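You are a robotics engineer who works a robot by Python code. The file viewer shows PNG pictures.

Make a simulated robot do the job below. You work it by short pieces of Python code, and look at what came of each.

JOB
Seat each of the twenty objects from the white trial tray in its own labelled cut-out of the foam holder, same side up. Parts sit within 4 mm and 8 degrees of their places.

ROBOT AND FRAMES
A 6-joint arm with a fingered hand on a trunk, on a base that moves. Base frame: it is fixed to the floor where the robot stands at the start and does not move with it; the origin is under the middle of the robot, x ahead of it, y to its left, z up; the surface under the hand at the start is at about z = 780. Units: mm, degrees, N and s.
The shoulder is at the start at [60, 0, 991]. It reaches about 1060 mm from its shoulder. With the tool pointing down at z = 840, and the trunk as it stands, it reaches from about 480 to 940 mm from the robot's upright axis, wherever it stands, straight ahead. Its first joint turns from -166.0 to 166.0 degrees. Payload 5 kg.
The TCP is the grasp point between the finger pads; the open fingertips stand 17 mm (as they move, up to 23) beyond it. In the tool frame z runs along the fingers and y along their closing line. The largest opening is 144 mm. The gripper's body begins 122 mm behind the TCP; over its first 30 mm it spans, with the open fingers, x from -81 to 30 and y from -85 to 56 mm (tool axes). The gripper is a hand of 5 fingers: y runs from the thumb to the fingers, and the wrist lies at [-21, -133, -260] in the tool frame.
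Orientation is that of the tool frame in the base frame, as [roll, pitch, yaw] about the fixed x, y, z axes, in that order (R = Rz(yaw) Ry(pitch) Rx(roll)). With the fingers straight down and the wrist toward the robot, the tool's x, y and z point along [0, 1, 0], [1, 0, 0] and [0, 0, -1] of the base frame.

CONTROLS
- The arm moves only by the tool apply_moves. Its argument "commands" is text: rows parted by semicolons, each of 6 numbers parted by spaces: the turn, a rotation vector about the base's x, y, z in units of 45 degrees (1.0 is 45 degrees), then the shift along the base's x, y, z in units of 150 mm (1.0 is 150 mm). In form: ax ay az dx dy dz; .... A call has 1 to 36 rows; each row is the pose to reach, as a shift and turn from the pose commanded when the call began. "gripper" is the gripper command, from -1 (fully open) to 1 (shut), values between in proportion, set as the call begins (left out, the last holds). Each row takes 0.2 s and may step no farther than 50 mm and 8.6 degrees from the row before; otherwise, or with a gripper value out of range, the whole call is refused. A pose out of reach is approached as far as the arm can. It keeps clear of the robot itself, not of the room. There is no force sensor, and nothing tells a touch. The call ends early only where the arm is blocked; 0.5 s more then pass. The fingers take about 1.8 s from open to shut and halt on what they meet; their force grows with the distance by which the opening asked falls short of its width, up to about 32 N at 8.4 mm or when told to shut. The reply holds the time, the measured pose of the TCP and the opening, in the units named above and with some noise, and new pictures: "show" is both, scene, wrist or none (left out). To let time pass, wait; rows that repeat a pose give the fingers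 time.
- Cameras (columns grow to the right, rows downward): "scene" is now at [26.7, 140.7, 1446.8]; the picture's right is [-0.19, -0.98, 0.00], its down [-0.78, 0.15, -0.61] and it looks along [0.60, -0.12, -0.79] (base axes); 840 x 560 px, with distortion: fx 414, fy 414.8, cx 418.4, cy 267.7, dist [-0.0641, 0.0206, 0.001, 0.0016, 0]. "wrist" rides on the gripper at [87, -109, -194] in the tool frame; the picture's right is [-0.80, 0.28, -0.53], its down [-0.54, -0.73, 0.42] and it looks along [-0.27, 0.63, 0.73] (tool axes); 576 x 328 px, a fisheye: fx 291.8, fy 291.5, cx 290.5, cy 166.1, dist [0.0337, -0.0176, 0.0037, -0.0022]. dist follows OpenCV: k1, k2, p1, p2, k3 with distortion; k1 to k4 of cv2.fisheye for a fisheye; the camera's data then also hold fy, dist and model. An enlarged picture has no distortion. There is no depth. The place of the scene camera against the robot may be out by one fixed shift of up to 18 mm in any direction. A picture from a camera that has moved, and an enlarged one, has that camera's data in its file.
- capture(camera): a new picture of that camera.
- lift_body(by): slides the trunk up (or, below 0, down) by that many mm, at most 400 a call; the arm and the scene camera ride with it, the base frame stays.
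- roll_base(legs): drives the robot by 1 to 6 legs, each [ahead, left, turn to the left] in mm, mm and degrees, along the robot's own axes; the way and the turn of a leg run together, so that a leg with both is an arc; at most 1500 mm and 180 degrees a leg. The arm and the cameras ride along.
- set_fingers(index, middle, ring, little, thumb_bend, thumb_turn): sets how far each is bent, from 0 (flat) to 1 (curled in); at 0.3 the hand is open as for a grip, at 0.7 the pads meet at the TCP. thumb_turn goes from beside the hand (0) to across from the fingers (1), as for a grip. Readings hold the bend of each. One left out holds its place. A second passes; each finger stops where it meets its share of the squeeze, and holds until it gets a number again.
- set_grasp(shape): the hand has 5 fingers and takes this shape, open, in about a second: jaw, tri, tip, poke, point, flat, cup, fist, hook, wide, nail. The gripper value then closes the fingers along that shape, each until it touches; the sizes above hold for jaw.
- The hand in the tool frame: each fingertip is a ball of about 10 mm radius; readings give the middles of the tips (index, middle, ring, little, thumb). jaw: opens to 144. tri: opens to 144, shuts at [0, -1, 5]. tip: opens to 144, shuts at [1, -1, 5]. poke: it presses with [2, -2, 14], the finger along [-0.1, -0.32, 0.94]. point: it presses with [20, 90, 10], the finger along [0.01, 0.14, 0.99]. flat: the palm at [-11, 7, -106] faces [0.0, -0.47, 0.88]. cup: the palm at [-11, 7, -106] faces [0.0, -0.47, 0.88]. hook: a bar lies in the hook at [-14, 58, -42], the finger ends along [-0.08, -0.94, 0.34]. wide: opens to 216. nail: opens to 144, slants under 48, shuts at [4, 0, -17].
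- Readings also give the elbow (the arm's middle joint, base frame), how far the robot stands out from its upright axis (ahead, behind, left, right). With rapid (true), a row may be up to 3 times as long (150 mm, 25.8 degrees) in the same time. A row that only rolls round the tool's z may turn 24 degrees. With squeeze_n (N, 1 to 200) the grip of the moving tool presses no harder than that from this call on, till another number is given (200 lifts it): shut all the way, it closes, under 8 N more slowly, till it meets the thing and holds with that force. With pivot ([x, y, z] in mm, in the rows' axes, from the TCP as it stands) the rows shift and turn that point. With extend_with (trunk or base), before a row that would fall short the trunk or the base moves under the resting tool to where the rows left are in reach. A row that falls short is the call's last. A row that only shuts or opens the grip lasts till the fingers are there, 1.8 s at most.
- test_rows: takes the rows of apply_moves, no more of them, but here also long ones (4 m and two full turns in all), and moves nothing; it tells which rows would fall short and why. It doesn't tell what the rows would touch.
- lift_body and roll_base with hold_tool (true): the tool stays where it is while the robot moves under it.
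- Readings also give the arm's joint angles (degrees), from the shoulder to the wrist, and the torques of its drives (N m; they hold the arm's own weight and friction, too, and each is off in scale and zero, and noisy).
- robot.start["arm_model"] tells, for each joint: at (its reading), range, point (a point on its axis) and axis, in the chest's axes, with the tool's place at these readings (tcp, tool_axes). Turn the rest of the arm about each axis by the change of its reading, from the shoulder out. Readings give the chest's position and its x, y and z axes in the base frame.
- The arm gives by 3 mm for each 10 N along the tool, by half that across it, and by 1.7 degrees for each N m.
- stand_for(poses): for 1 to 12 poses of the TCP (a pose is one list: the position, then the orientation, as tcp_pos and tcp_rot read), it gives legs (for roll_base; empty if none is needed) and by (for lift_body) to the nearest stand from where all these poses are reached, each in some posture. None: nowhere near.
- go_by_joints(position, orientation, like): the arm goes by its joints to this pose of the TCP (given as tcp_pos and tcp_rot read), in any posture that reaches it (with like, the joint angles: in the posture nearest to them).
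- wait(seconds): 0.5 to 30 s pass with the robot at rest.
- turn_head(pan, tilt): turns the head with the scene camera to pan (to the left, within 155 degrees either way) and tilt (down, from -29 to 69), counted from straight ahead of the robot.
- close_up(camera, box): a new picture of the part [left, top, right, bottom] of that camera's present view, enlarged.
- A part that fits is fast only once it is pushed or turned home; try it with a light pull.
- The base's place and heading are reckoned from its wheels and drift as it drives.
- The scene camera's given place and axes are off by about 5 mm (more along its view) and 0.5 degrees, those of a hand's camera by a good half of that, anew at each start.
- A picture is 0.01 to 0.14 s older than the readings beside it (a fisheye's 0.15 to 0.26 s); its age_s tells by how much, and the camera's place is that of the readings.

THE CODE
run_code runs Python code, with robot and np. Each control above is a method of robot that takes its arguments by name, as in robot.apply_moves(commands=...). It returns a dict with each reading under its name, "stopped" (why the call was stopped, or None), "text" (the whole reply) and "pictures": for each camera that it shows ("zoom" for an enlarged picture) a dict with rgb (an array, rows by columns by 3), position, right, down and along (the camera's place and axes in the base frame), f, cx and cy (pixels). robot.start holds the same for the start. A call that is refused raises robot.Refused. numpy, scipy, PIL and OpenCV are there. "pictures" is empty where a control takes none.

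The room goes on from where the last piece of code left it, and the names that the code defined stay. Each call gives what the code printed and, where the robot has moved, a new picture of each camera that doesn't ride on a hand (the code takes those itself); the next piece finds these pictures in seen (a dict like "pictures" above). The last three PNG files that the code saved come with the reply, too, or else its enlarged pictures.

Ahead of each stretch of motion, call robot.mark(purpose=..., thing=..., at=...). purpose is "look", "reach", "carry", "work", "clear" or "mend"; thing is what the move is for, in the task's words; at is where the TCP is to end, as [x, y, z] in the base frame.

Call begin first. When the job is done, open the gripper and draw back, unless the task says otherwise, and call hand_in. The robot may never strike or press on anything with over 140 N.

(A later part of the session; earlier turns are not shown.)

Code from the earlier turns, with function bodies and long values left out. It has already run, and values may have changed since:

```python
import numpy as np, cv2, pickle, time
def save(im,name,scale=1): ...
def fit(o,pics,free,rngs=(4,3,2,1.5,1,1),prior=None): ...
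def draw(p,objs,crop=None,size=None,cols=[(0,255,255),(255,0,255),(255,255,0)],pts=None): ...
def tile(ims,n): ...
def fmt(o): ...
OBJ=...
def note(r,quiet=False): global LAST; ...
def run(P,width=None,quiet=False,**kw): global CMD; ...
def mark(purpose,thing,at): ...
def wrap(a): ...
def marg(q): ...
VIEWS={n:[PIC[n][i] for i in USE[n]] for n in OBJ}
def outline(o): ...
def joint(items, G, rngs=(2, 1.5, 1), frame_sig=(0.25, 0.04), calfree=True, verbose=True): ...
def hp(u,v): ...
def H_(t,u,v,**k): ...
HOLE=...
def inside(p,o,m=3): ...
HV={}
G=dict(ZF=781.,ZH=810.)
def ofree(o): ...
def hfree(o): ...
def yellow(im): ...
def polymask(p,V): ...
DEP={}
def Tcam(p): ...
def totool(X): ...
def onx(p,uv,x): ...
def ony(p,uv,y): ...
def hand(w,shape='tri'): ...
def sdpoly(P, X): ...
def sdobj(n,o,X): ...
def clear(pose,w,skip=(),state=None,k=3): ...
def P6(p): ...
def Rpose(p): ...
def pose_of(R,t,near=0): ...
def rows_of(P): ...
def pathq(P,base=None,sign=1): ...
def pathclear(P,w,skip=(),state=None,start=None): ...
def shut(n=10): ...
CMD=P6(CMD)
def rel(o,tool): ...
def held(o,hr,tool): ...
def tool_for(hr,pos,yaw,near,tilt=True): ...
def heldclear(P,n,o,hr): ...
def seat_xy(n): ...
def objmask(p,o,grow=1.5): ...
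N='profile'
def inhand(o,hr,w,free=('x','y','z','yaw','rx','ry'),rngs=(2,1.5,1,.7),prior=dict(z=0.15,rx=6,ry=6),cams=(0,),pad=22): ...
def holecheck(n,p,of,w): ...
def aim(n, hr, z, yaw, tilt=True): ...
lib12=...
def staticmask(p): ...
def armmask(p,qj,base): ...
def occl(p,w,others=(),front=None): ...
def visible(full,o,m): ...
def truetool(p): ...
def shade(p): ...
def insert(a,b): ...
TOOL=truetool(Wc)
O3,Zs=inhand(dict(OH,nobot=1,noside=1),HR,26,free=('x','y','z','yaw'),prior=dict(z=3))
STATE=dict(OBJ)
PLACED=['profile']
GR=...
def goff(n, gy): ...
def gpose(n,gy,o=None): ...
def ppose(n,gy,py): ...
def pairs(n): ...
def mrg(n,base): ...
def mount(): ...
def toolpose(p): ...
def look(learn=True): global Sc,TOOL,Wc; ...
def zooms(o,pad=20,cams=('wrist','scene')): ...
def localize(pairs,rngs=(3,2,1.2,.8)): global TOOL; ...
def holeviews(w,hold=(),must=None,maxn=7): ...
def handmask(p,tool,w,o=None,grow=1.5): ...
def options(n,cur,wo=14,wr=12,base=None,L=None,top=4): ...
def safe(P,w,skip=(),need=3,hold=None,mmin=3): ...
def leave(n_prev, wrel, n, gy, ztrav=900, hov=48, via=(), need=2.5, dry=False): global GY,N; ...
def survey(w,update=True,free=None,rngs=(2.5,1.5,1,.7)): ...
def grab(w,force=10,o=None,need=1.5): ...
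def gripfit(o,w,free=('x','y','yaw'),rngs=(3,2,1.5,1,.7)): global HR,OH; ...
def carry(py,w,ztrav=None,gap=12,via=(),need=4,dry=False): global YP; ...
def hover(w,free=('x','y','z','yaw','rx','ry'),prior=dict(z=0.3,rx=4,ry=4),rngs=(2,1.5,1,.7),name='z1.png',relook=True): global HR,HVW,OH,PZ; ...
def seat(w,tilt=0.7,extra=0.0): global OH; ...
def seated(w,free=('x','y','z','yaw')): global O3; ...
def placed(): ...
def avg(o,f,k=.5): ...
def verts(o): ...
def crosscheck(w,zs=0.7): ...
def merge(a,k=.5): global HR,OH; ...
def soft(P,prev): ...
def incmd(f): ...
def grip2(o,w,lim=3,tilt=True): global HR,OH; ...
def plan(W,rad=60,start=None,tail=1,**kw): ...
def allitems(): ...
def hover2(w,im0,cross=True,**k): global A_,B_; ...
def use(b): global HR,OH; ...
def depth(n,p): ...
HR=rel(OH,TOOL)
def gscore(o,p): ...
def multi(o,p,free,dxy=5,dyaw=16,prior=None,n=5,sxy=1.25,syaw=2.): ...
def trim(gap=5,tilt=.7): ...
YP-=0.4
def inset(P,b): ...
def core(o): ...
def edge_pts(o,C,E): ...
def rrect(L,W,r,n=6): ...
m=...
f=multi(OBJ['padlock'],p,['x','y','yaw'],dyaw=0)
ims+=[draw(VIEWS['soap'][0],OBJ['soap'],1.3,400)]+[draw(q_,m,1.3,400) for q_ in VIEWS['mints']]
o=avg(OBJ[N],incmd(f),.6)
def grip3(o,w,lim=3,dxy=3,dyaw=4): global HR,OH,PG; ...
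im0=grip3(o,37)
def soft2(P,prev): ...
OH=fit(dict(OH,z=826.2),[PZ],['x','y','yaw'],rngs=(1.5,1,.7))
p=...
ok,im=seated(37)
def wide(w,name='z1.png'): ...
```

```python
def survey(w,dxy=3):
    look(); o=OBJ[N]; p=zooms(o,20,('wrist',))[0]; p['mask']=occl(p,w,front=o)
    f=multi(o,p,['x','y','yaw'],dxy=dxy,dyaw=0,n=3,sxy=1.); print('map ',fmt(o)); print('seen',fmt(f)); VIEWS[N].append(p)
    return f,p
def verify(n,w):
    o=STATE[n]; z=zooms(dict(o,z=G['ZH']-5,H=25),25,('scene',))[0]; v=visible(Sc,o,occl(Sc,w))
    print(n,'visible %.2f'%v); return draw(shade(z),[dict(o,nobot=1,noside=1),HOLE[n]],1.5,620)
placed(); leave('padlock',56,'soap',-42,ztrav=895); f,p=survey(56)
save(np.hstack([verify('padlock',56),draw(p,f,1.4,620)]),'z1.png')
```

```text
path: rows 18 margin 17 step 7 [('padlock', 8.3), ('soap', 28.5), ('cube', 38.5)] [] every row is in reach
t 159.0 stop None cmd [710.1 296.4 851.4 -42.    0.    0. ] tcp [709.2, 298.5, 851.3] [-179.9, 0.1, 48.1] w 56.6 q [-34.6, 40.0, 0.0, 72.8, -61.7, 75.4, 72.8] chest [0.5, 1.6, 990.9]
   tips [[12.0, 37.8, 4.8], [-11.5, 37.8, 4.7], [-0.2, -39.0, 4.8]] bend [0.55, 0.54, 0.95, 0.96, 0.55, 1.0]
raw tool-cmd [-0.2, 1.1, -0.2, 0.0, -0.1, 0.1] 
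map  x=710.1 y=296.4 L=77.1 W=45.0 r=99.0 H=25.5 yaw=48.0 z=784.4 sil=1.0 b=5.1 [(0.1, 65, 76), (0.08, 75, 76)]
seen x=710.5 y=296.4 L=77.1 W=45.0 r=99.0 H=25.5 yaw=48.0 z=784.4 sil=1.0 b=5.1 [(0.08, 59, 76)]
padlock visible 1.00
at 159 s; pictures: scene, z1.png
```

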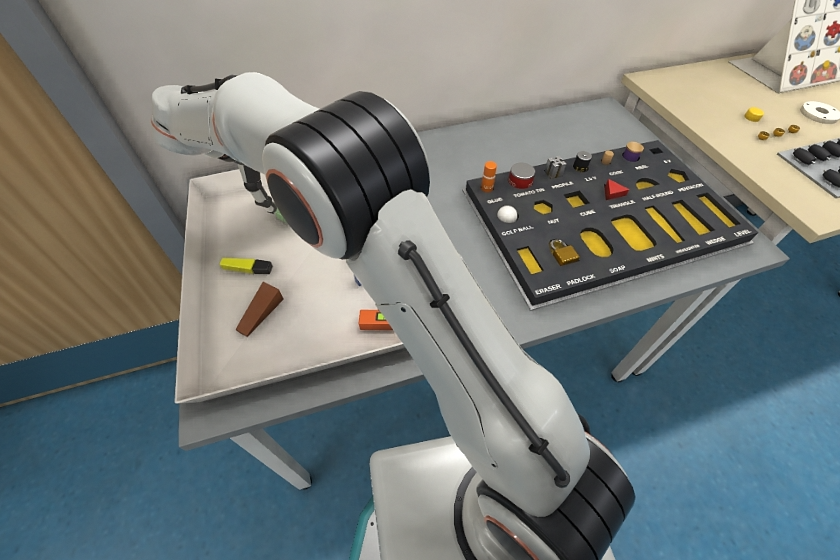

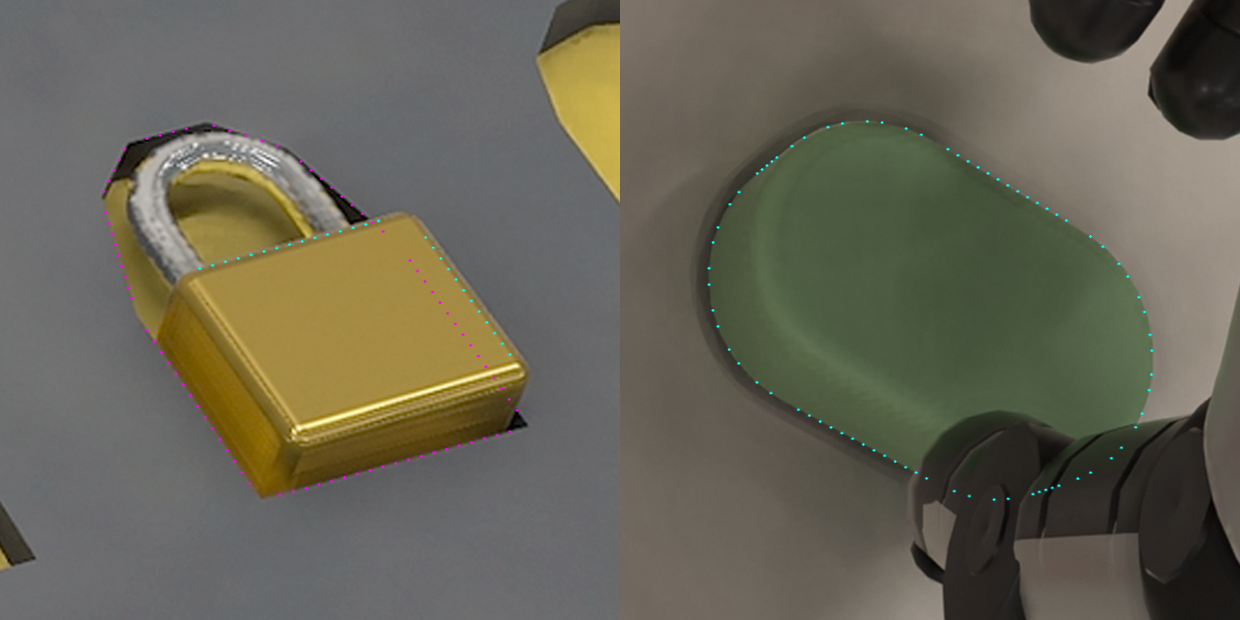

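```python
GR['soap']=(17,45)
o=avg(OBJ[N],incmd(f),.7); grab(61,10,o)
im0=grip3(o,42)
carry(-83,42,ztrav=856)
hover2(42,im0,prior=dict(z=.4,rx=2,ry=2))
```

```text
path: rows 4 margin 53 step 2 [('cube', 19.1), ('mints', 46.2), ('eraser', 52.5)] [] every row is in reach
own clearance [('soap', 7.5), ('rim', 73.6), ('wall', 151.8)]
t 161.3 stop None cmd [710.5 296.2 806.9 -42.    0.    0. ] tcp [710.6, 295.5, 806.2] [-179.9, 0.1, 48.1] w 41.6 q [-34.4, 42.7, 0.0, 75.0, -61.9, 70.9, 77.8] chest [0.5, 1.7, 990.8]
   tips [[13.2, 31.2, 6.7], [-11.4, 29.9, 4.8], [0.0, -31.6, 4.7]] bend [0.58, 0.59, 0.96, 0.97, 0.58, 1.0]
raw tool-cmd [0.5, -0.7, 1.2, 0.0, -0.1, 0.1] 
in grip x=709.3 y=298.4 L=77.1 W=45.0 r=99.0 H=25.5 yaw=48.1 z=784.4 sil=1.0 b=5.1 [(0.06, 43, 76)] tool frame [ 1.1 -2.7 23. ] yaw in tool 90.1
path: rows 24 margin 26 step 7 [('cube', 24.9), ('padlock', 28.4), ('rim', 32.0)] [('ball', 25.7), ('rim', 26.5), ('padlock', 31.2)] every row is in reach
t 166.9 stop None cmd [ 489.4 -317.2  848.4  -83.2    0.     0. ] tcp [489.5, -317.3, 850.4] [-179.8, 0.3, 6.8] w 40.4 q [25.6, 8.3, 0.0, 120.2, -62.6, 48.4, 80.5] chest [-0.0, 0.1, 990.2]
   tips [[12.2, 30.0, 5.5], [-11.3, 28.9, 6.3], [0.0, -31.6, 4.7]] bend [0.59, 0.59, 1.0, 1.0, 0.58, 1.0]
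raw tool-cmd [-1.0, 0.2, 0.7, 0.1, 0.1, 0.2] 
['soap', 'mints', 'cube', 'nut', 'hl', 'wedge', 'half']
located tool-cmd [-0.79, -0.94, 1.19, 0.08, 0.17, 0.21] [(0.17, 28), (0.1, 54), (0.07, 76), (0.07, 54), (0.06, 67), (0.05, 100), (0.07, 65)]
pred x=489.2 y=-315.3 L=77.1 W=45.0 r=99.0 H=25.5 yaw=6.9 z=826.7 sil=1.0 b=5.1 rx=0.2 ry=0.1 
fit  x=490.0 y=-315.0 L=77.1 W=45.0 r=99.0 H=25.5 yaw=4.8 z=826.6 sil=1.0 b=5.1 rx=0.5 ry=0.7 [(0.07, 42, 76)]
off seat [-0.1 -0.6] yaw -2.1 gap 13.2
scene sees 0.00
at 167 s; pictures: scene, z1.png
```

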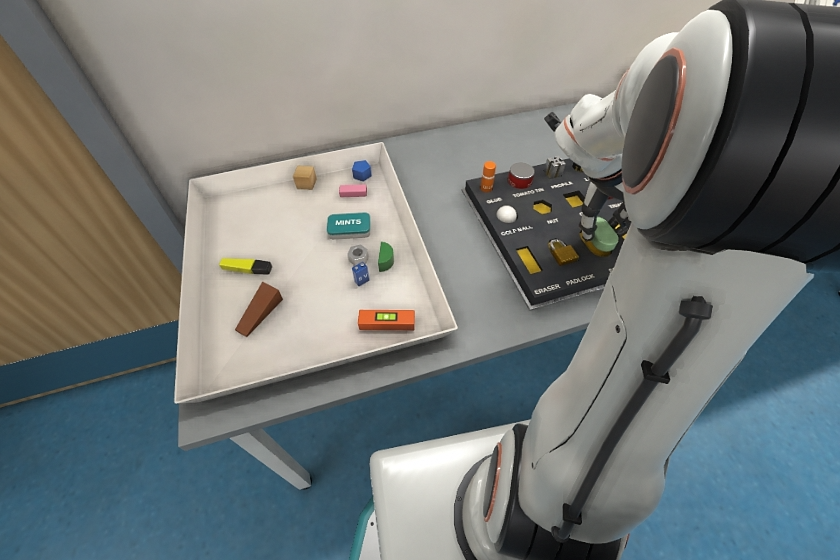

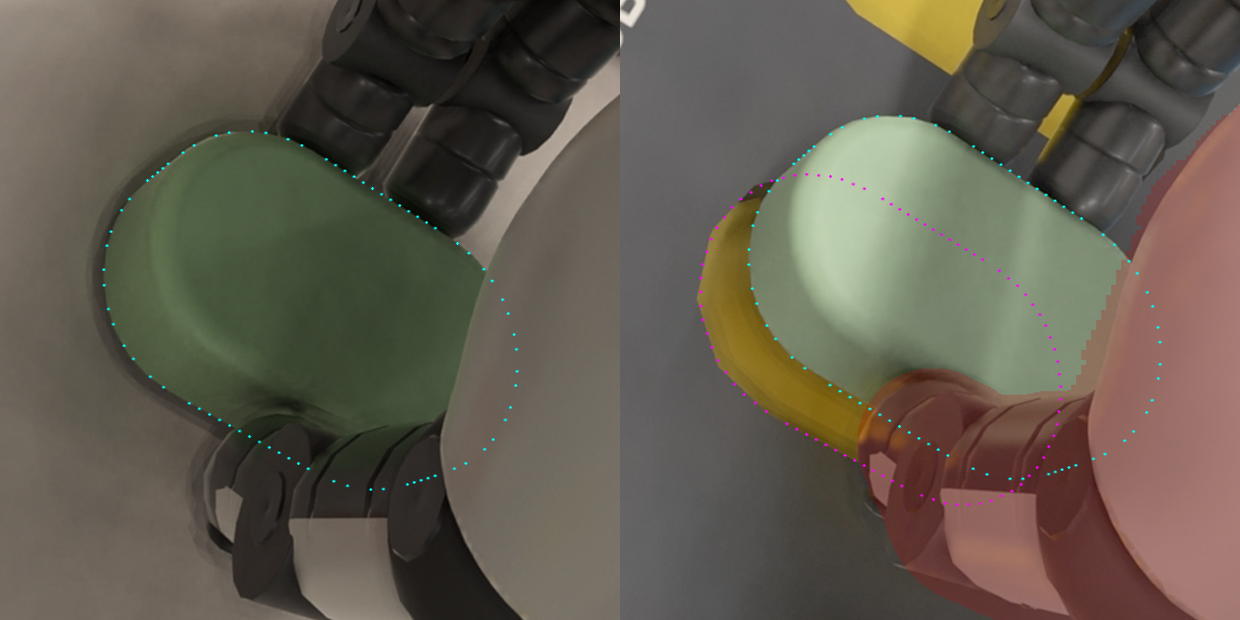

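```python
exec(lib12[lib12.index('def armmask'):lib12.index('def occl')].replace("Pj[3],58)","Pj[3],48)").replace("Pj[4],68)","Pj[4],56)").replace("Pj[5],50)","Pj[5],45)"))
def drift(settled):
    d=TOOL-CMD
    if settled: return d*[.9,.9,.5,.8,.5,.5]
    return np.array([.8*d[0],.85+.45*d[1],.5*d[2],.7*d[3],.5*d[4],.5*d[5]])
def target(z,tilt,settled):
    t=tool_for(HR,[*seat_xy(N),z],YP,CMD[3]); t[4:]=TOOL[4:]+(t[4:]-TOOL[4:])*tilt
    if OH['t'] in('cyl','ball'): t[3]=TOOL[3]
    t[:3]=np.array([*seat_xy(N),z])-Rpose(t)@HR[1]; return t-drift(settled)
def seat(w,tilt=0.6,extra=0.0,settled=False):
    zc=HR[1][2]-5.5; zb=G['ZH']+max(-DEP[N]+0.4,12.0-zc)-extra
    a=target(min(G['ZH']+4,OH['z']-1.5),tilt,settled); b=target(zb,tilt,settled); d=a[2]-b[2]
    zs=[0,min(3,d/2)]+list(np.linspace(min(3,d/2),d,max(2,int(np.ceil((d-3)/7))+1))[1:])
    P=([a+[0,0,(CMD[2]-a[2])*.5,0,0,0]] if CMD[2]-a[2]>3 else [])+[a-[0,0,z,0,0,0] for z in zs]
    print('shift',np.round(a-CMD,1),'to fall',round(zb-G['ZH']+DEP[N],1),clear(b,w+10,[N])); run(soft(P,CMD))
def trim(gap=5,tilt=.6,settled=False):
    t=target(G['ZH']+gap,tilt,settled); print('trim',t-CMD); n=int(abs(t[3]-CMD[3])/7)+1
    run([CMD+(t-CMD)*k for k in list(np.arange(1,n+1)/n*.75)+[.94,.99,1]])
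a_,b_,ps=crosscheck(42,1.0)
print(fmt(fit(OH,[PZ,ps],['x','y','z','yaw'],rngs=(1.5,1,.7),prior=dict(z=1))))
for n,p in HVW.items(): HV[n].append(p)
seat(42); ok,im=seated(42); wide(42); print(ok)
```

```text
scene frame [-0.06, 0.15, -0.08, 0.01, -0.0, 0.0] 4 scene alone: off seat [-2.81, 0.7] [(0.05, 26, 76)] | both [-0.59, -2.62] dz -3.8 [(0.17, 44, 76), (0.28, 21, 76)]
x=489.6 y=-317.2 L=77.1 W=45.0 r=99.0 H=25.5 yaw=6.3 z=823.2 sil=1.0 b=5.1 rx=0.5 ry=0.7 [(0.08, 45, 76), (0.31, 17, 76)]
shift [-0.1 -0.7 -8.6  2.1 -0.2 -0.3] to fall 6.5 [('padlock', 15.5), ('triangle', 82.6), ('ball', 128.1)]
t 168.1 stop None cmd [ 489.3 -317.9  830.4  -81.1   -0.2   -0.3] tcp [488.0, -318.8, 830.6] [-179.9, -0.3, 8.9] w 40.4 q [26.1, 9.3, 0.0, 122.0, -64.3, 44.1, 83.7] chest [-0.0, 0.1, 990.2]
   tips [[12.2, 30.0, 5.5], [-13.3, 29.1, 5.5], [0.0, -31.6, 4.7]] bend [0.59, 0.6, 1.0, 1.0, 0.59, 1.0]
raw tool-cmd [0.9, 1.1, 0.4, -0.1, 0.2, 0.0] 
located tool-cmd [-0.51, 0.6, 2.5, -0.09, 0.29, 0.12] [(0.1, 54), (0.06, 76), (0.07, 54), (0.04, 63), (0.03, 95), (0.09, 65), (0.02, 126)]
pred x=490.2 y=-314.2 L=77.1 W=45.0 r=99.0 H=25.5 yaw=6.7 z=809.9 sil=1.0 b=5.1 rx=0.4 ry=0.3 nobot=1.0 noside=1.0 
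fit  x=490.3 y=-313.4 L=77.1 W=45.0 r=99.0 H=25.5 yaw=7.8 z=809.9 sil=1.0 b=5.1 rx=0.4 ry=0.3 nobot=1.0 noside=1.0 [(0.05, 23, 37)]
below foam top 3.6 of 12.0 off seat [0.2 1. ]
True
at 168 s; pictures: scene, z1.png
```

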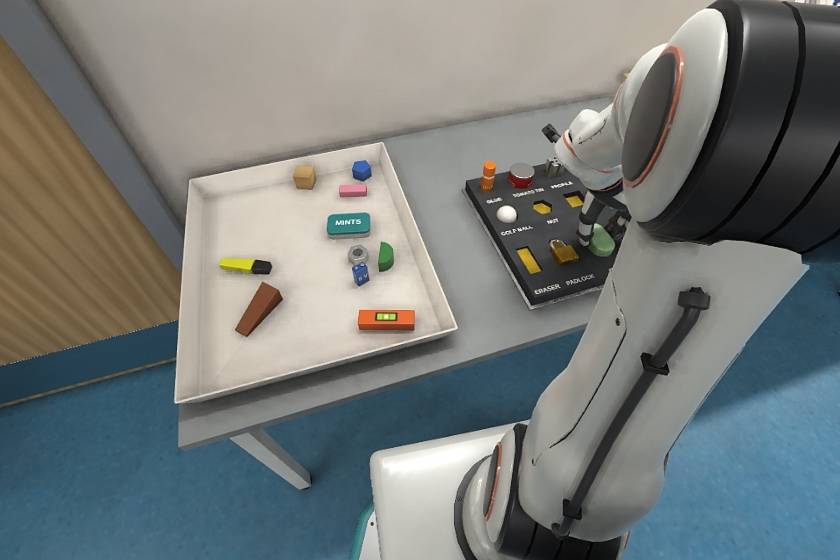

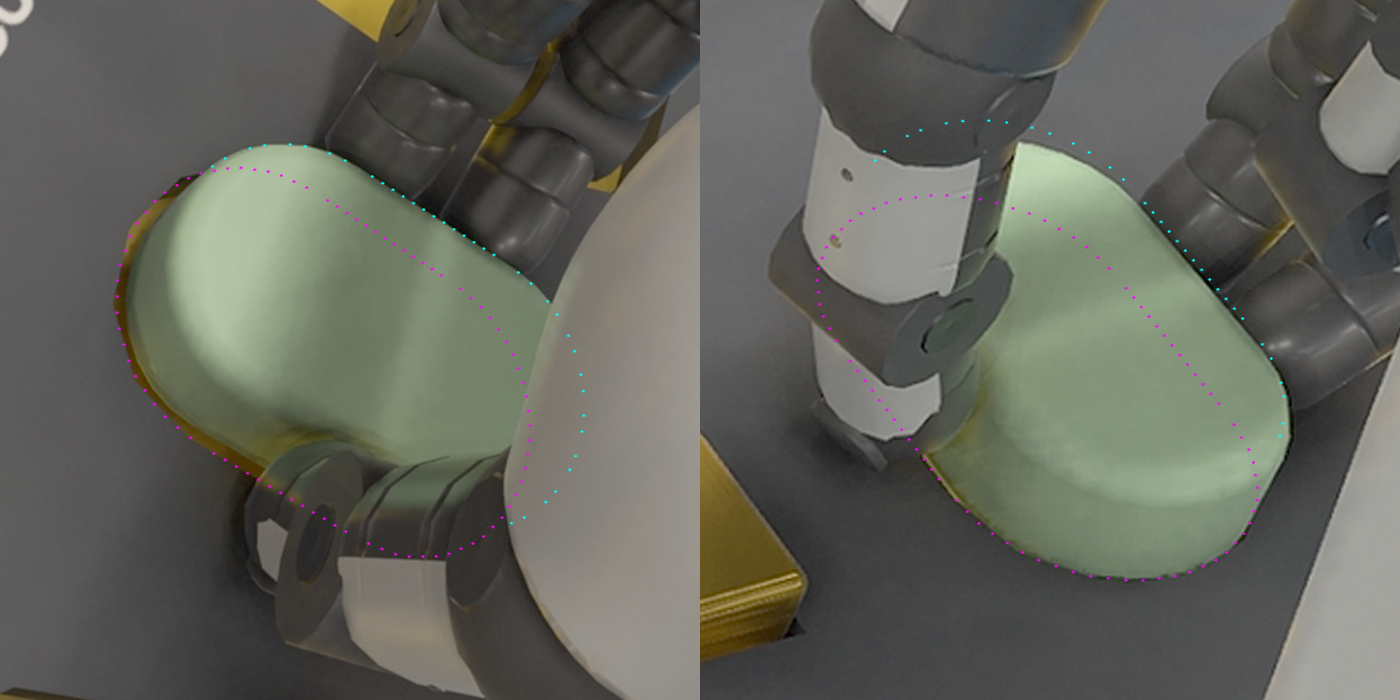

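```python
def pose6(w,o,zs=3,extra=dict(nobot=1,noside=0)):
    Z=zooms(dict(o,z=G['ZH']-5,H=25),25)
    for z in Z: z['mask']=occl(z,w,front=o)
    f=fit(dict(o,**extra),Z,['x','y','z','yaw','rx','ry'],rngs=(3,2,1.5,1,.7),prior=dict(z=zs,rx=6,ry=6)); print(fmt(f),np.array([f['x'],f['y']])-seat_xy(N),'depth %.1f'%(G['ZH']-f['z']))
    save(np.hstack([draw(shade(z),[f,HOLE[N]],1.3,800) for z in Z]),'z1.png'); return f
f6=pose6(42,O3,extra=dict(nobot=0,noside=0))
```

```text
x=489.3 y=-315.7 L=77.1 W=45.0 r=99.0 H=25.5 yaw=7.5 z=806.5 sil=1.0 b=5.1 rx=0.6 ry=1.7 nobot=0.0 noside=0.0 [(0.07, 45, 76), (0.19, 18, 76)] [-0.8 -1.3] depth 7.0
at 168 s; pictures: z1.png
```

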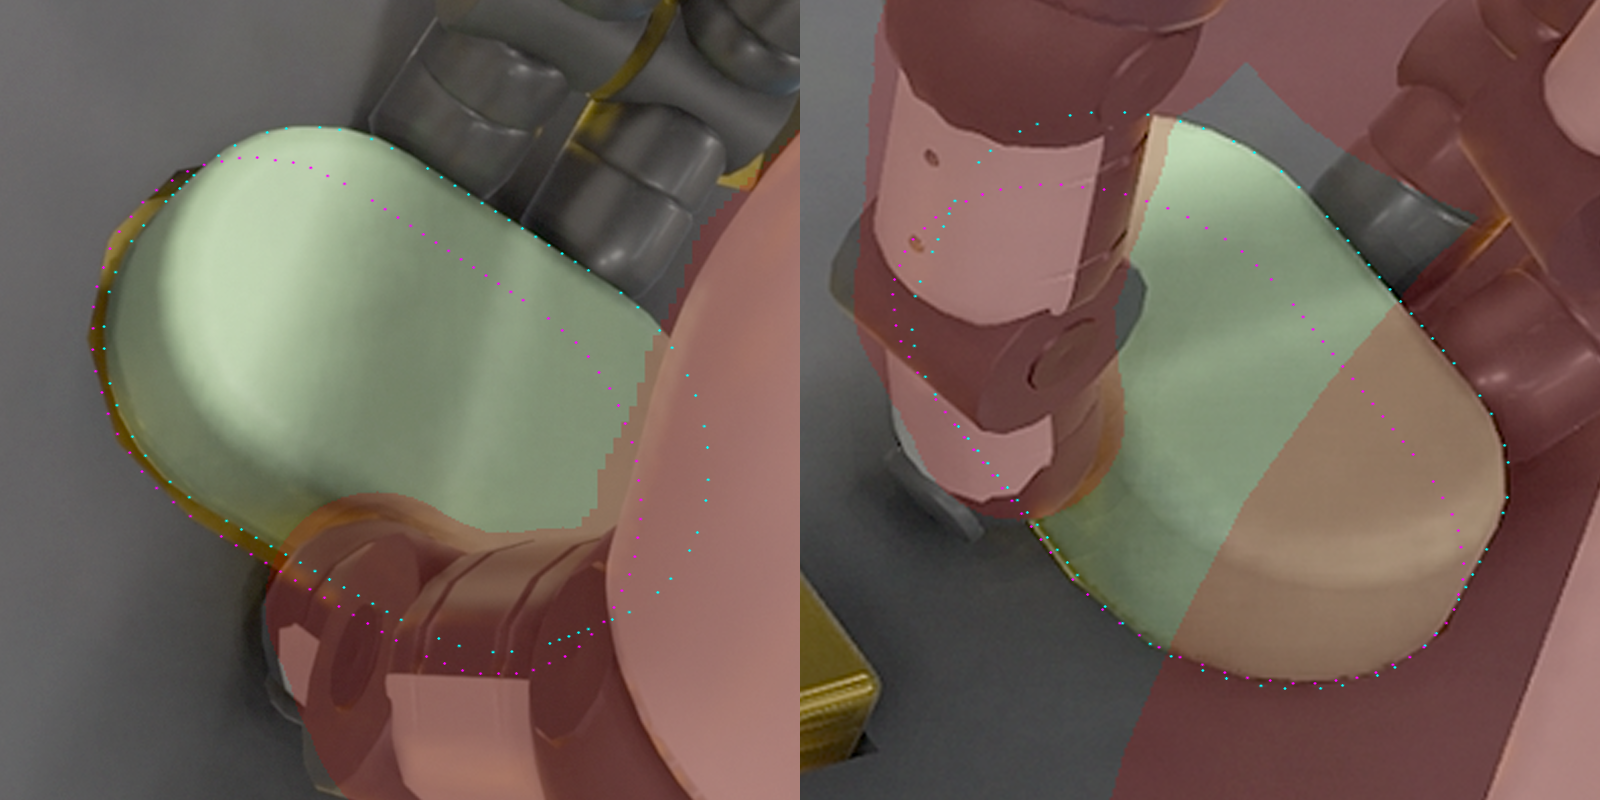

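```python
placed(); leave('soap',60,'mints',-7,ztrav=895); f,p=survey(60)
save(np.hstack([verify('soap',60),draw(p,f,1.3,620)]),'z1.png')
g=fit(f,[p],['x','y','z','yaw'],rngs=(1.5,1,.7),prior=dict(z=10)); print(fmt(g))
```

```text
path: rows 17 margin 16 step 5 [('soap', 3.9), ('padlock', 14.4), ('mints', 33.0)] [] every row is in reach
t 173.8 stop None cmd [647.1 171.6 853.4  -7.    0.    0. ] tcp [646.2, 172.5, 853.2] [180.0, 0.2, 83.1] w 59.9 q [-20.3, 14.5, 0.0, 111.4, -47.4, 29.7, 51.6] chest [-0.1, 1.4, 990.1]
   tips [[12.0, 40.5, 5.7], [-12.4, 39.6, 4.5], [-0.2, -41.1, 3.4]] bend [0.54, 0.53, 0.95, 0.96, 0.54, 1.0]
raw tool-cmd [-0.2, 1.7, 0.4, 0.2, -0.1, 0.0] 
map  x=647.1 y=171.6 L=90.8 W=54.9 r=12.0 H=21.7 yaw=83.0 z=784.4 sil=1.0 zb=13.2 b=1.5 
seen x=647.2 y=170.2 L=90.8 W=54.9 r=12.0 H=21.7 yaw=82.8 z=784.4 sil=1.0 zb=13.2 b=1.5 [(0.1, 71, 112)]
soap visible 0.00
x=647.6 y=169.9 L=90.8 W=54.9 r=12.0 H=21.7 yaw=83.0 z=783.5 sil=1.0 zb=13.2 b=1.5 [(0.04, 70, 112)]
at 174 s; pictures: scene, z1.png
```

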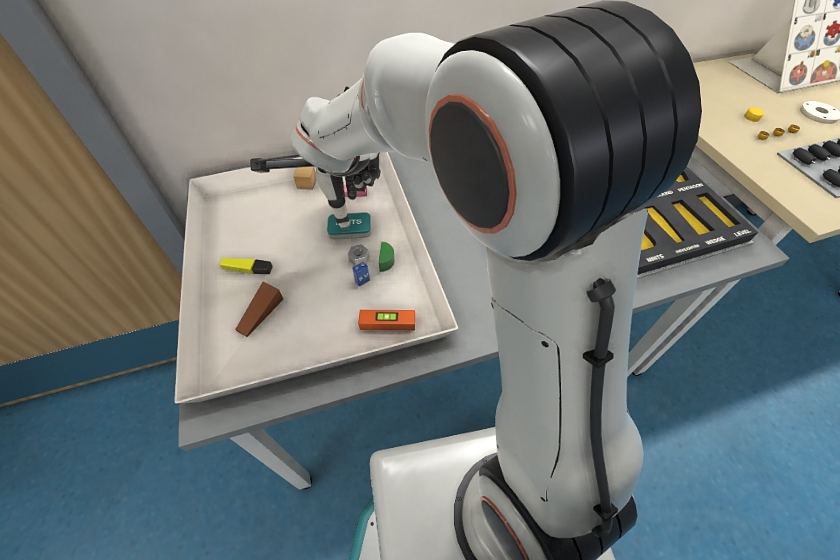

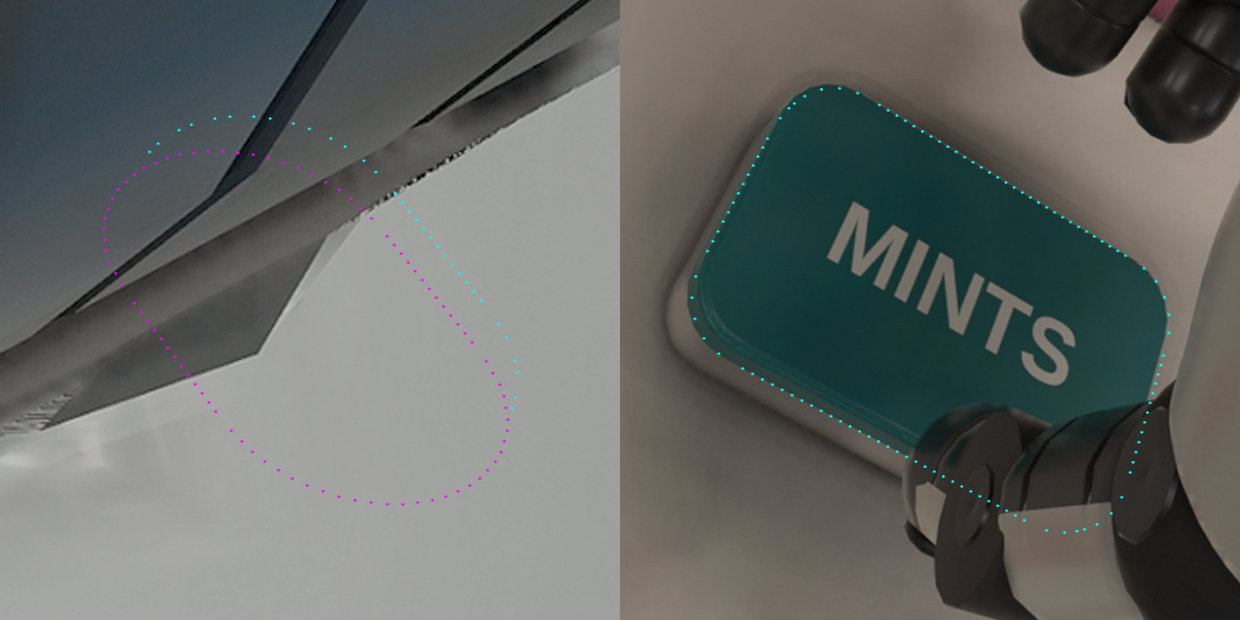

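```python
GR['mints']=(15,55)
o=avg(OBJ[N],incmd(f),.6); grab(70,10,o)
im0=grip3(o,52)
print('size-based',fmt(fit(OH,[PG],['x','y','z','yaw'],rngs=(1.5,1,.7),prior=dict(z=10))))
carry(-83,52,ztrav=856)
hover2(52,im0,prior=dict(z=1,rx=2,ry=2))
```

```text
path: rows 4 margin 10 step 6 [('nut', 8.5), ('eraser', 29.1), ('half', 56.1)] [] every row is in reach
own clearance [('mints', 7.0), ('rim', 56.9), ('wall', 213.2)]
t 176.4 stop None cmd [647.2 170.3 804.9  -7.    0.    0. ] tcp [647.5, 170.1, 804.6] [180.0, 0.2, 83.1] w 50.1 q [-20.1, 18.8, 0.0, 113.6, -56.5, 24.2, 64.3] chest [0.0, 1.4, 990.0]
   tips [[12.1, 36.1, 6.1], [-12.0, 36.2, 5.8], [-0.3, -35.7, 4.1]] bend [0.55, 0.56, 0.98, 0.99, 0.57, 1.0]
raw tool-cmd [0.0, 0.9, 0.2, 0.1, -0.2, -0.0] 
in grip x=647.4 y=171.6 L=90.8 W=54.9 r=12.0 H=21.7 yaw=82.3 z=784.4 sil=1.0 zb=13.2 b=1.5 [(0.06, 56, 112)] tool frame [ 1.   0.1 20.6] yaw in tool 89.2
size-based x=647.6 y=171.5 L=90.8 W=54.9 r=12.0 H=21.7 yaw=82.4 z=784.1 sil=1.0 zb=13.2 b=1.5 [(0.08, 56, 112)]
path: rows 23 margin 10 step 7 [('nut', 17.1), ('soap', 23.4), ('ball', 28.9)] [('nut', 36.6), ('ball', 37.4), ('rim', 39.7)] every row is in reach
t 182.0 stop None cmd [ 499.7 -403.   846.1  -82.3    0.     0. ] tcp [499.4, -403.4, 846.6] [179.9, 0.2, 7.6] w 49.4 q [34.3, 15.7, 0.0, 111.1, -59.5, 42.9, 72.3] chest [1.5, -1.0, 991.0]
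   tips [[12.1, 36.1, 6.1], [-12.0, 36.2, 5.8], [0.2, -36.1, 5.5]] bend [0.55, 0.56, 1.0, 1.0, 0.57, 1.0]
raw tool-cmd [0.6, -1.5, -0.7, 0.0, -0.1, 0.2] 
['mints', 'hl', 'cube', 'wedge', 'half', 'nut', 'level']
located tool-cmd [-0.58, -0.92, -0.08, 0.01, -0.02, 0.19] [(0.14, 42), (0.09, 48), (0.06, 76), (0.03, 62), (0.09, 65), (0.11, 54), (0.02, 95)]
pred x=500.0 y=-403.9 L=90.8 W=54.9 r=12.0 H=21.7 yaw=6.9 z=825.4 sil=1.0 zb=13.2 b=1.5 rx=0.0 ry=0.0 
fit  x=499.8 y=-403.5 L=90.8 W=54.9 r=12.0 H=21.7 yaw=7.0 z=825.5 sil=1.0 zb=13.2 b=1.5 rx=-0.4 ry=-0.3 [(0.03, 57, 112)]
off seat [-0.9 -0.6] yaw 0.2 gap 12.0
scene sees 0.17
at 182 s; pictures: scene, z1.png
```

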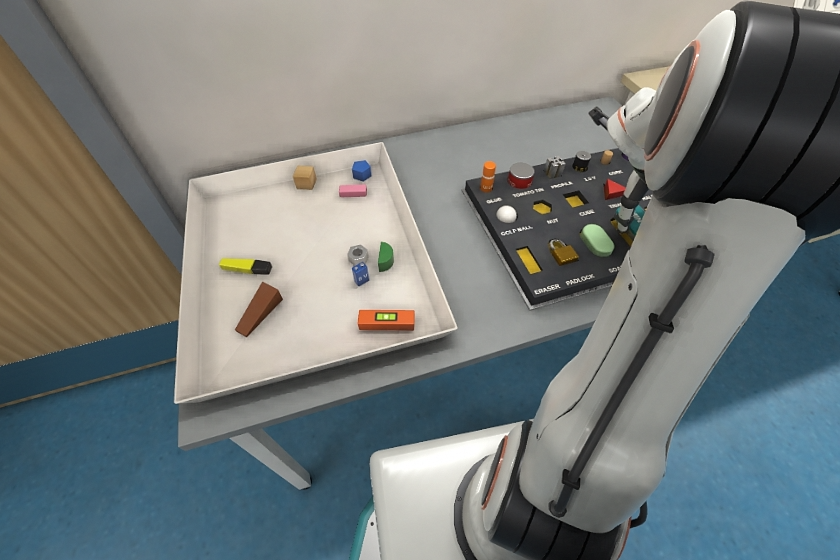

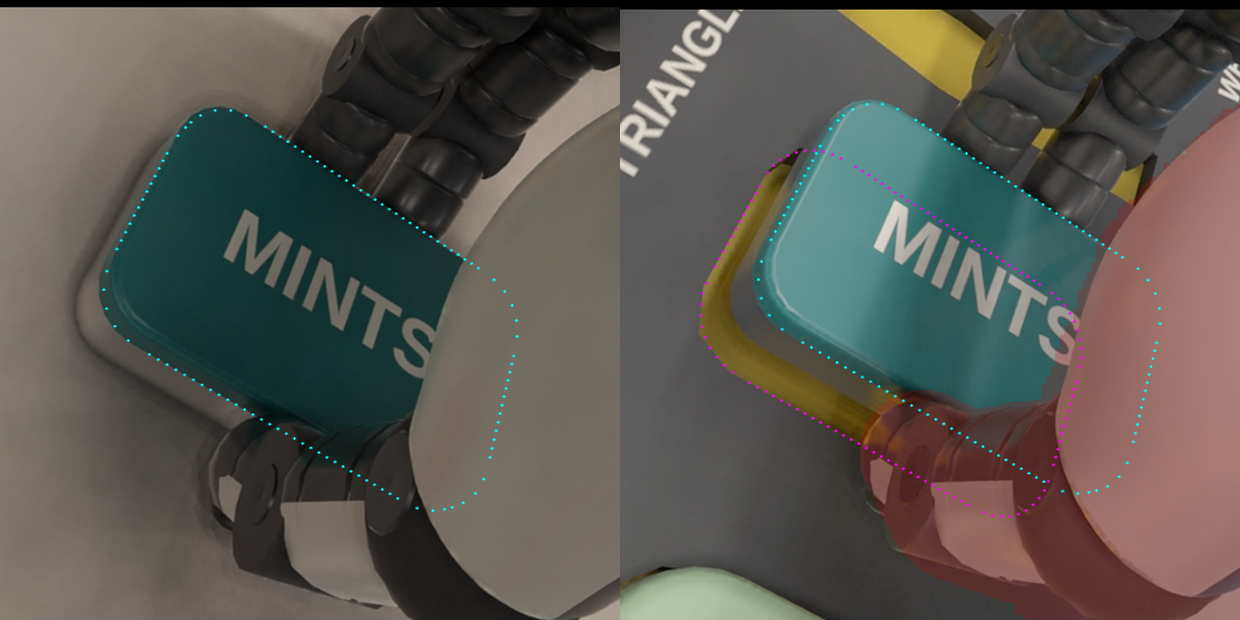

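```python
def chroma(p,l=0.25):
    q=dict(p); q.pop('_b',0); im=cv2.GaussianBlur(p['rgb'].astype(np.float32),(0,0),1.0); s=im.sum(2,keepdims=True)+20
    c=im/s*400; q['_im']=np.dstack([c[...,0]-c[...,1],c[...,1]-c[...,2],l*np.sqrt(s[...,0]/765)*255]).astype(np.float32); return q
g0=fit(OBJ['mints'],[chroma(v) for v in VIEWS['mints'][:2]],['x','y','L','W','H','zb','yaw'],rngs=(1.5,1,.7),prior=dict(H=2,zb=2,L=1,W=1)); print(fmt(g0))
g=fit(dict(OH,**{k:g0[k] for k in('L','W','H','zb')}),[chroma(PZ)],['x','y','z','yaw','rx','ry'],rngs=(2,1.5,1,.7),prior=dict(z=1,rx=1.5,ry=1.5)); print(fmt(g),seat_xy(N))
body=dict(g,zb=0,L=g['L']-1,W=g['W']-1,b=1)
save(draw(shade(PZ),[g,HOLE[N],body],1.15,900),'z1.png')
```

```text
x=647.1 y=171.6 L=90.6 W=54.7 r=12.0 H=21.4 yaw=83.0 z=784.4 sil=1.0 zb=13.4 b=1.5 [(0.06, 112, 112), (0.04, 110, 112)]
x=501.3 y=-404.0 L=90.6 W=54.7 r=12.0 H=21.4 yaw=7.1 z=825.5 sil=1.0 zb=13.4 b=1.5 rx=-2.3 ry=-0.5 [(0.1, 65, 112)] [ 500.7 -403. ]
at 182 s; pictures: z1.png
```

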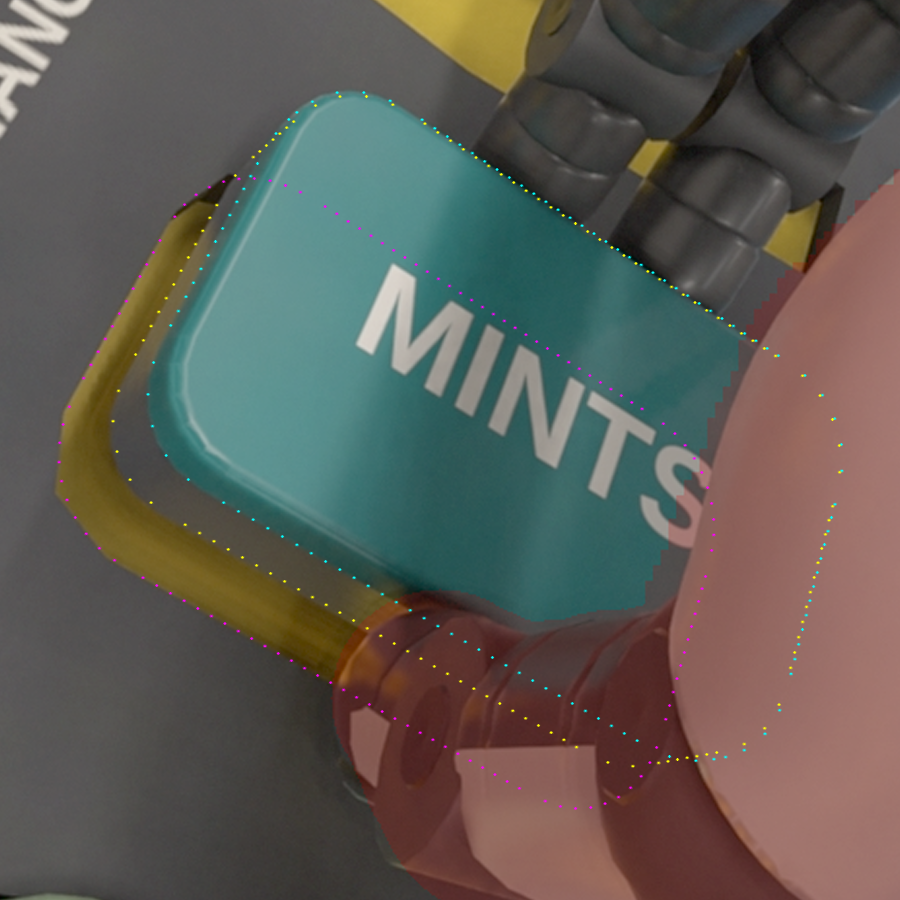

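```python
g=fit(dict(g,rx=-.3,ry=0,y=-403.4),[chroma(PZ)],['x','y','z','yaw'],rngs=(1.5,1,.7),prior=dict(z=.7)); print(fmt(g)); use(g)
for n,p in HVW.items(): HV[n].append(p)
seat(52); ok,im=seated(52); print(ok); save(im,'z1.png',1.3)
```

```text
x=501.5 y=-401.9 L=90.6 W=54.7 r=12.0 H=21.4 yaw=7.0 z=828.4 sil=1.0 zb=13.4 b=1.5 rx=-0.3 ry=0.0 [(0.09, 64, 112)]
shift [ -0.9  -2.5 -10.9  -0.1   0.2   0.1] to fall 10.9 [('soap', 14.2), ('triangle', 77.8), ('padlock', 91.5)]
t 183.0 stop None cmd [ 498.7 -405.5  831.   -82.4    0.2    0.1] tcp [500.2, -405.0, 831.9] [179.9, 0.2, 7.6] w 49.4 q [34.5, 17.0, 0.0, 111.5, -60.8, 41.4, 74.8] chest [1.5, -0.9, 991.0]
   tips [[12.1, 36.1, 6.1], [-12.3, 35.1, 4.5], [0.2, -36.1, 5.5]] bend [0.56, 0.56, 1.0, 1.0, 0.57, 1.0]
raw tool-cmd [1.2, 0.3, 0.3, 0.1, -0.2, 0.1] 
located tool-cmd [-0.23, 0.09, 1.39, 0.18, -0.18, 0.13] [(0.09, 38), (0.07, 46), (0.04, 76), (0.05, 64), (0.05, 65), (0.15, 54), (0.02, 96)]
pred x=500.9 y=-403.3 L=90.6 W=54.7 r=12.0 H=21.4 yaw=7.0 z=814.8 sil=1.0 zb=13.4 b=1.5 rx=-0.3 ry=0.0 nobot=1.0 noside=1.0 
fit  x=501.0 y=-402.9 L=90.6 W=54.7 r=12.0 H=21.4 yaw=7.6 z=814.8 sil=1.0 zb=13.4 b=1.5 rx=-0.3 ry=0.0 nobot=1.0 noside=1.0 [(0.03, 32, 56)]
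below foam top -1.3 of 11.0 off seat [0.4 0.1]
True
at 183 s; pictures: scene, z1.png
```

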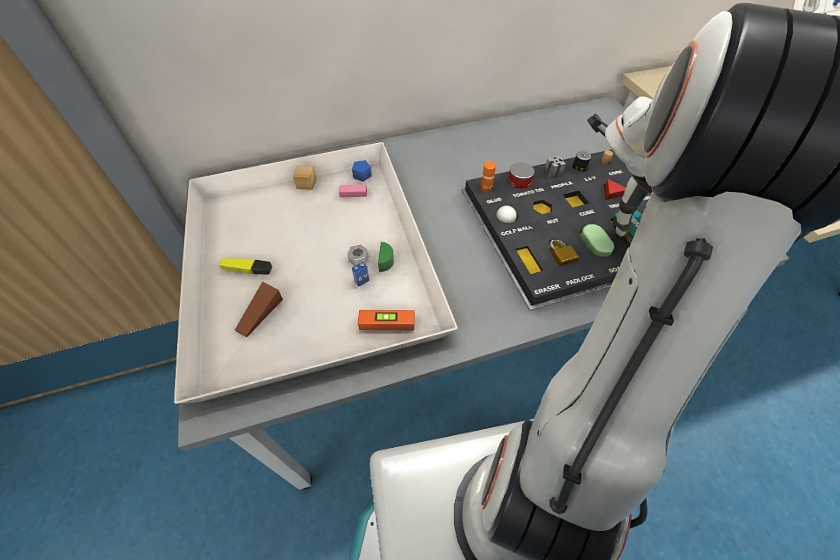

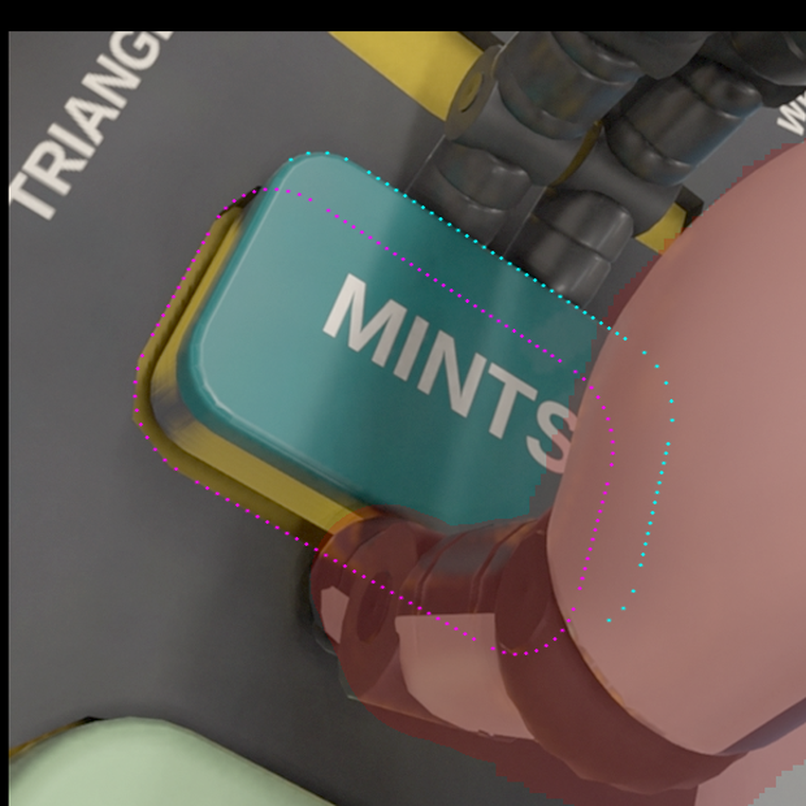

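```python
Z=zooms(dict(O3,z=G['ZH']-5,H=25),25)
alt=dict(O3,z=O3['z']-3,x=O3['x']-.4,y=O3['y']-1.6)
save(np.hstack([draw(shade(Z[1]),[dict(o_,nobot=0,noside=0),HOLE[N],dict(o_,zb=0,nobot=0,L=90,W=54,b=1)],1.1,800) for o_ in(O3,alt)]),'z1.png')
```

```text
at 183 s; pictures: z1.png
```

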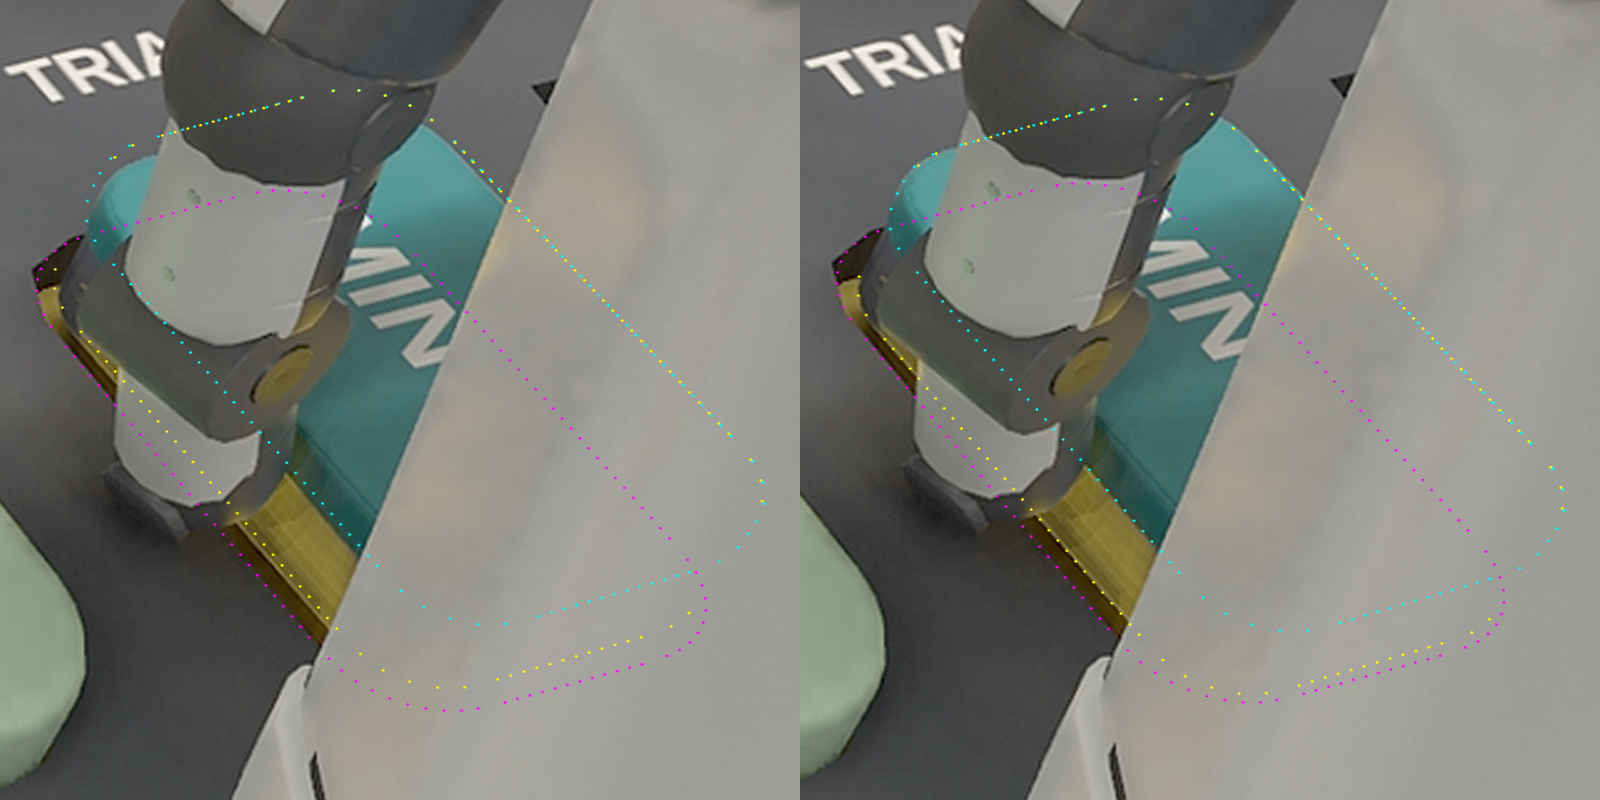

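```python
placed()
for n in OBJ:
    if n not in PLACED: STATE[n]=OBJ[n]
_goff0=goff
def goff(n,gy):
    o=OBJ[n]; d=np.array([np.cos(np.radians(gy-o.get('yaw',0))),np.sin(np.radians(gy-o.get('yaw',0)))])
    if n=='pentagon' and abs(wrap((gy-o['yaw'])*5))>90: return d*(o['R']*np.cos(np.radians(36))-o['R']+.3)/2
    if n=='hl' and abs(d[0])>.7: return d*(-.5)
    if n=='cube': return np.array([-3.,0])
    return _goff0(n,gy)
GR['cube']=(33,39.5);GR['hl']=(12.3,26);GR['eraser']=(12.5,24);GR['level']=(17.5,30);GR['v9']=(34,16.5)
print('cube',[clear(gpose('cube',72.4),w,['cube']) for w in(48,52,56)])
print('pent',[(y,clear(gpose('pentagon',y),54,['pentagon'])) for y in(-71.1,72.9,108.9)])
print('hl',clear(gpose('hl',-107.4),117,['hl']),clear(gpose('hl',72.6),117,['hl']))
print('nut',[(y,clear(gpose('nut',y),47,['nut'],k=2)) for y in(-24.8,35.2,-144.8,-54.8,5.2)])
CAND=dict(v9=[(-153,7)],cube=[(72.4,7),(72.4,-83)],pentagon=[(-71.1,-29),(-71.1,-101),(72.9,-29)],half=[(-103.4,7)],nut=[(-24.8,-83),(-24.8,37),(-24.8,-23)],level=[(-11.7,-83),(168.3,-83)],eraser=[(-9,-83),(-9,97)],hl=[(162.6,-83),(-17.4,97),(-107.4,7),(72.6,-173)],wedge=[(50.7,-83)])
out=[]
for bx in (0,20,40,60,80,100):
    for by in (-60,-80,-100,-120,-140,-160):
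        for cz in (991,950,920,890,860):
            b=(bx,by,0,cz); r={n:mrg(n,b) for n in CAND}; out.append((min(r.values()),b,{n:int(v) for n,v in r.items()}))
for r in sorted(out,key=lambda t:-t[0])[:8]: print(r)
```

```text
cube [[('rim', 1.2), ('wall', 27.5), ('eraser', 44.0)], [('rim', 0.7), ('wall', 27.5), ('eraser', 42.4)], [('rim', 0.1), ('wall', 27.5), ('eraser', 40.9)]]
pent [(-71.1, [('rim', -2.2), ('eraser', 24.0), ('wall', 40.8)]), (72.9, [('rim', 2.4), ('eraser', 34.6), ('wall', 36.0)]), (108.9, [('rim', 8.0), ('eraser', 13.2), ('wall', 24.3)])]
hl [('rim', 19.4), ('wedge', 21.7), ('wall', 177.3)] [('rim', 12.0), ('wedge', 37.9), ('wall', 241.3)]
nut [(-24.8, [('v9', -0.3), ('half', 16.9)]), (35.2, [('half', 1.8), ('v9', 6.3)]), (-144.8, [('half', -11.9), ('v9', -4.8)]), (-54.8, [('half', -4.9), ('v9', 22.8)]), (5.2, [('v9', -13.7), ('half', 20.6)])]
(np.float64(11.159930937652973), (80, -160, 0, 890), {'v9': 11, 'cube': 15, 'pentagon': 24, 'half': 31, 'nut': 31, 'level': 11, 'eraser': 14, 'hl': 28, 'wedge': 13})
(np.float64(10.396113486684044), (100, -160, 0, 890), {'v9': 15, 'cube': 25, 'pentagon': 24, 'half': 31, 'nut': 27, 'level': 10, 'eraser': 13, 'hl': 27, 'wedge': 13})
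(np.float64(9.192331594094924), (80, -160, 0, 920), {'v9': 20, 'cube': 21, 'pentagon': 20, 'half': 37, 'nut': 28, 'level': 9, 'eraser': 14, 'hl': 25, 'wedge': 9})
(np.float64(8.810355158961102), (80, -140, 0, 890), {'v9': 13, 'cube': 20, 'pentagon': 25, 'half': 33, 'nut': 30, 'level': 8, 'eraser': 12, 'hl': 28, 'wedge': 13})
(np.float64(8.09289213906385), (60, -160, 0, 920), {'v9': 16, 'cube': 8, 'pentagon': 20, 'half': 36, 'nut': 32, 'level': 10, 'eraser': 15, 'hl': 27, 'wedge': 9})
(np.float64(8.043859867541585), (100, -160, 0, 920), {'v9': 23, 'cube': 27, 'pentagon': 19, 'half': 37, 'nut': 25, 'level': 8, 'eraser': 13, 'hl': 23, 'wedge': 8})
(np.float64(7.907746475547015), (100, -120, 0, 860), {'v9': 9, 'cube': 27, 'pentagon': 31, 'half': 29, 'nut': 29, 'level': 7, 'eraser': 12, 'hl': 25, 'wedge': 17})
(np.float64(7.77882244803385), (60, -140, 0, 920), {'v9': 18, 'cube': 14, 'pentagon': 22, 'half': 38, 'nut': 32, 'level': 7, 'eraser': 12, 'hl': 26, 'wedge': 8})
at 183 s; pictures: none, as the robot has not moved
```

```python
g=gpose('v9',-153); pre=P6([g[0]-80,g[1]+160,990,-153])
up=CMD.copy(); up[2]=930
P=plan([up,pre],rad=[60]); safe(P,66,need=2.5)
mark('clear','mints tin',CMD+[0,0,30,0,0,0]); run([CMD],width=66,quiet=True)
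mark('reach','9 V battery',g); run(P); r0=LAST
look(); im=verify('mints',66); save(im,'z1.png'); print(r0['robot x, y, heading'])
```

```text
path: rows 21 margin 6 step 8 [('mints', 4.6), ('soap', 14.5), ('triangle', 78.3)] [] every row is in reach
t 189.2 stop None cmd [ 425.4  320.2  990.  -153.     0.     0. ] tcp [423.7, 322.1, 987.5] [180.0, -0.1, -63.0] w 65.9 q [-40.3, 29.7, 0.0, 69.8, -59.8, 158.0, 126.0] chest [1.1, 1.7, 990.6]
   tips [[11.7, 42.9, 5.8], [-12.1, 43.3, 6.7], [0.0, -43.9, 4.4]] bend [0.51, 0.51, 0.95, 0.96, 0.51, 1.0]
raw tool-cmd [-0.9, 2.9, -2.0, -0.0, -0.1, 0.1] 
mints visible 1.00
[0.7, 1.8, -0.0]
at 189 s; pictures: scene, z1.png
```

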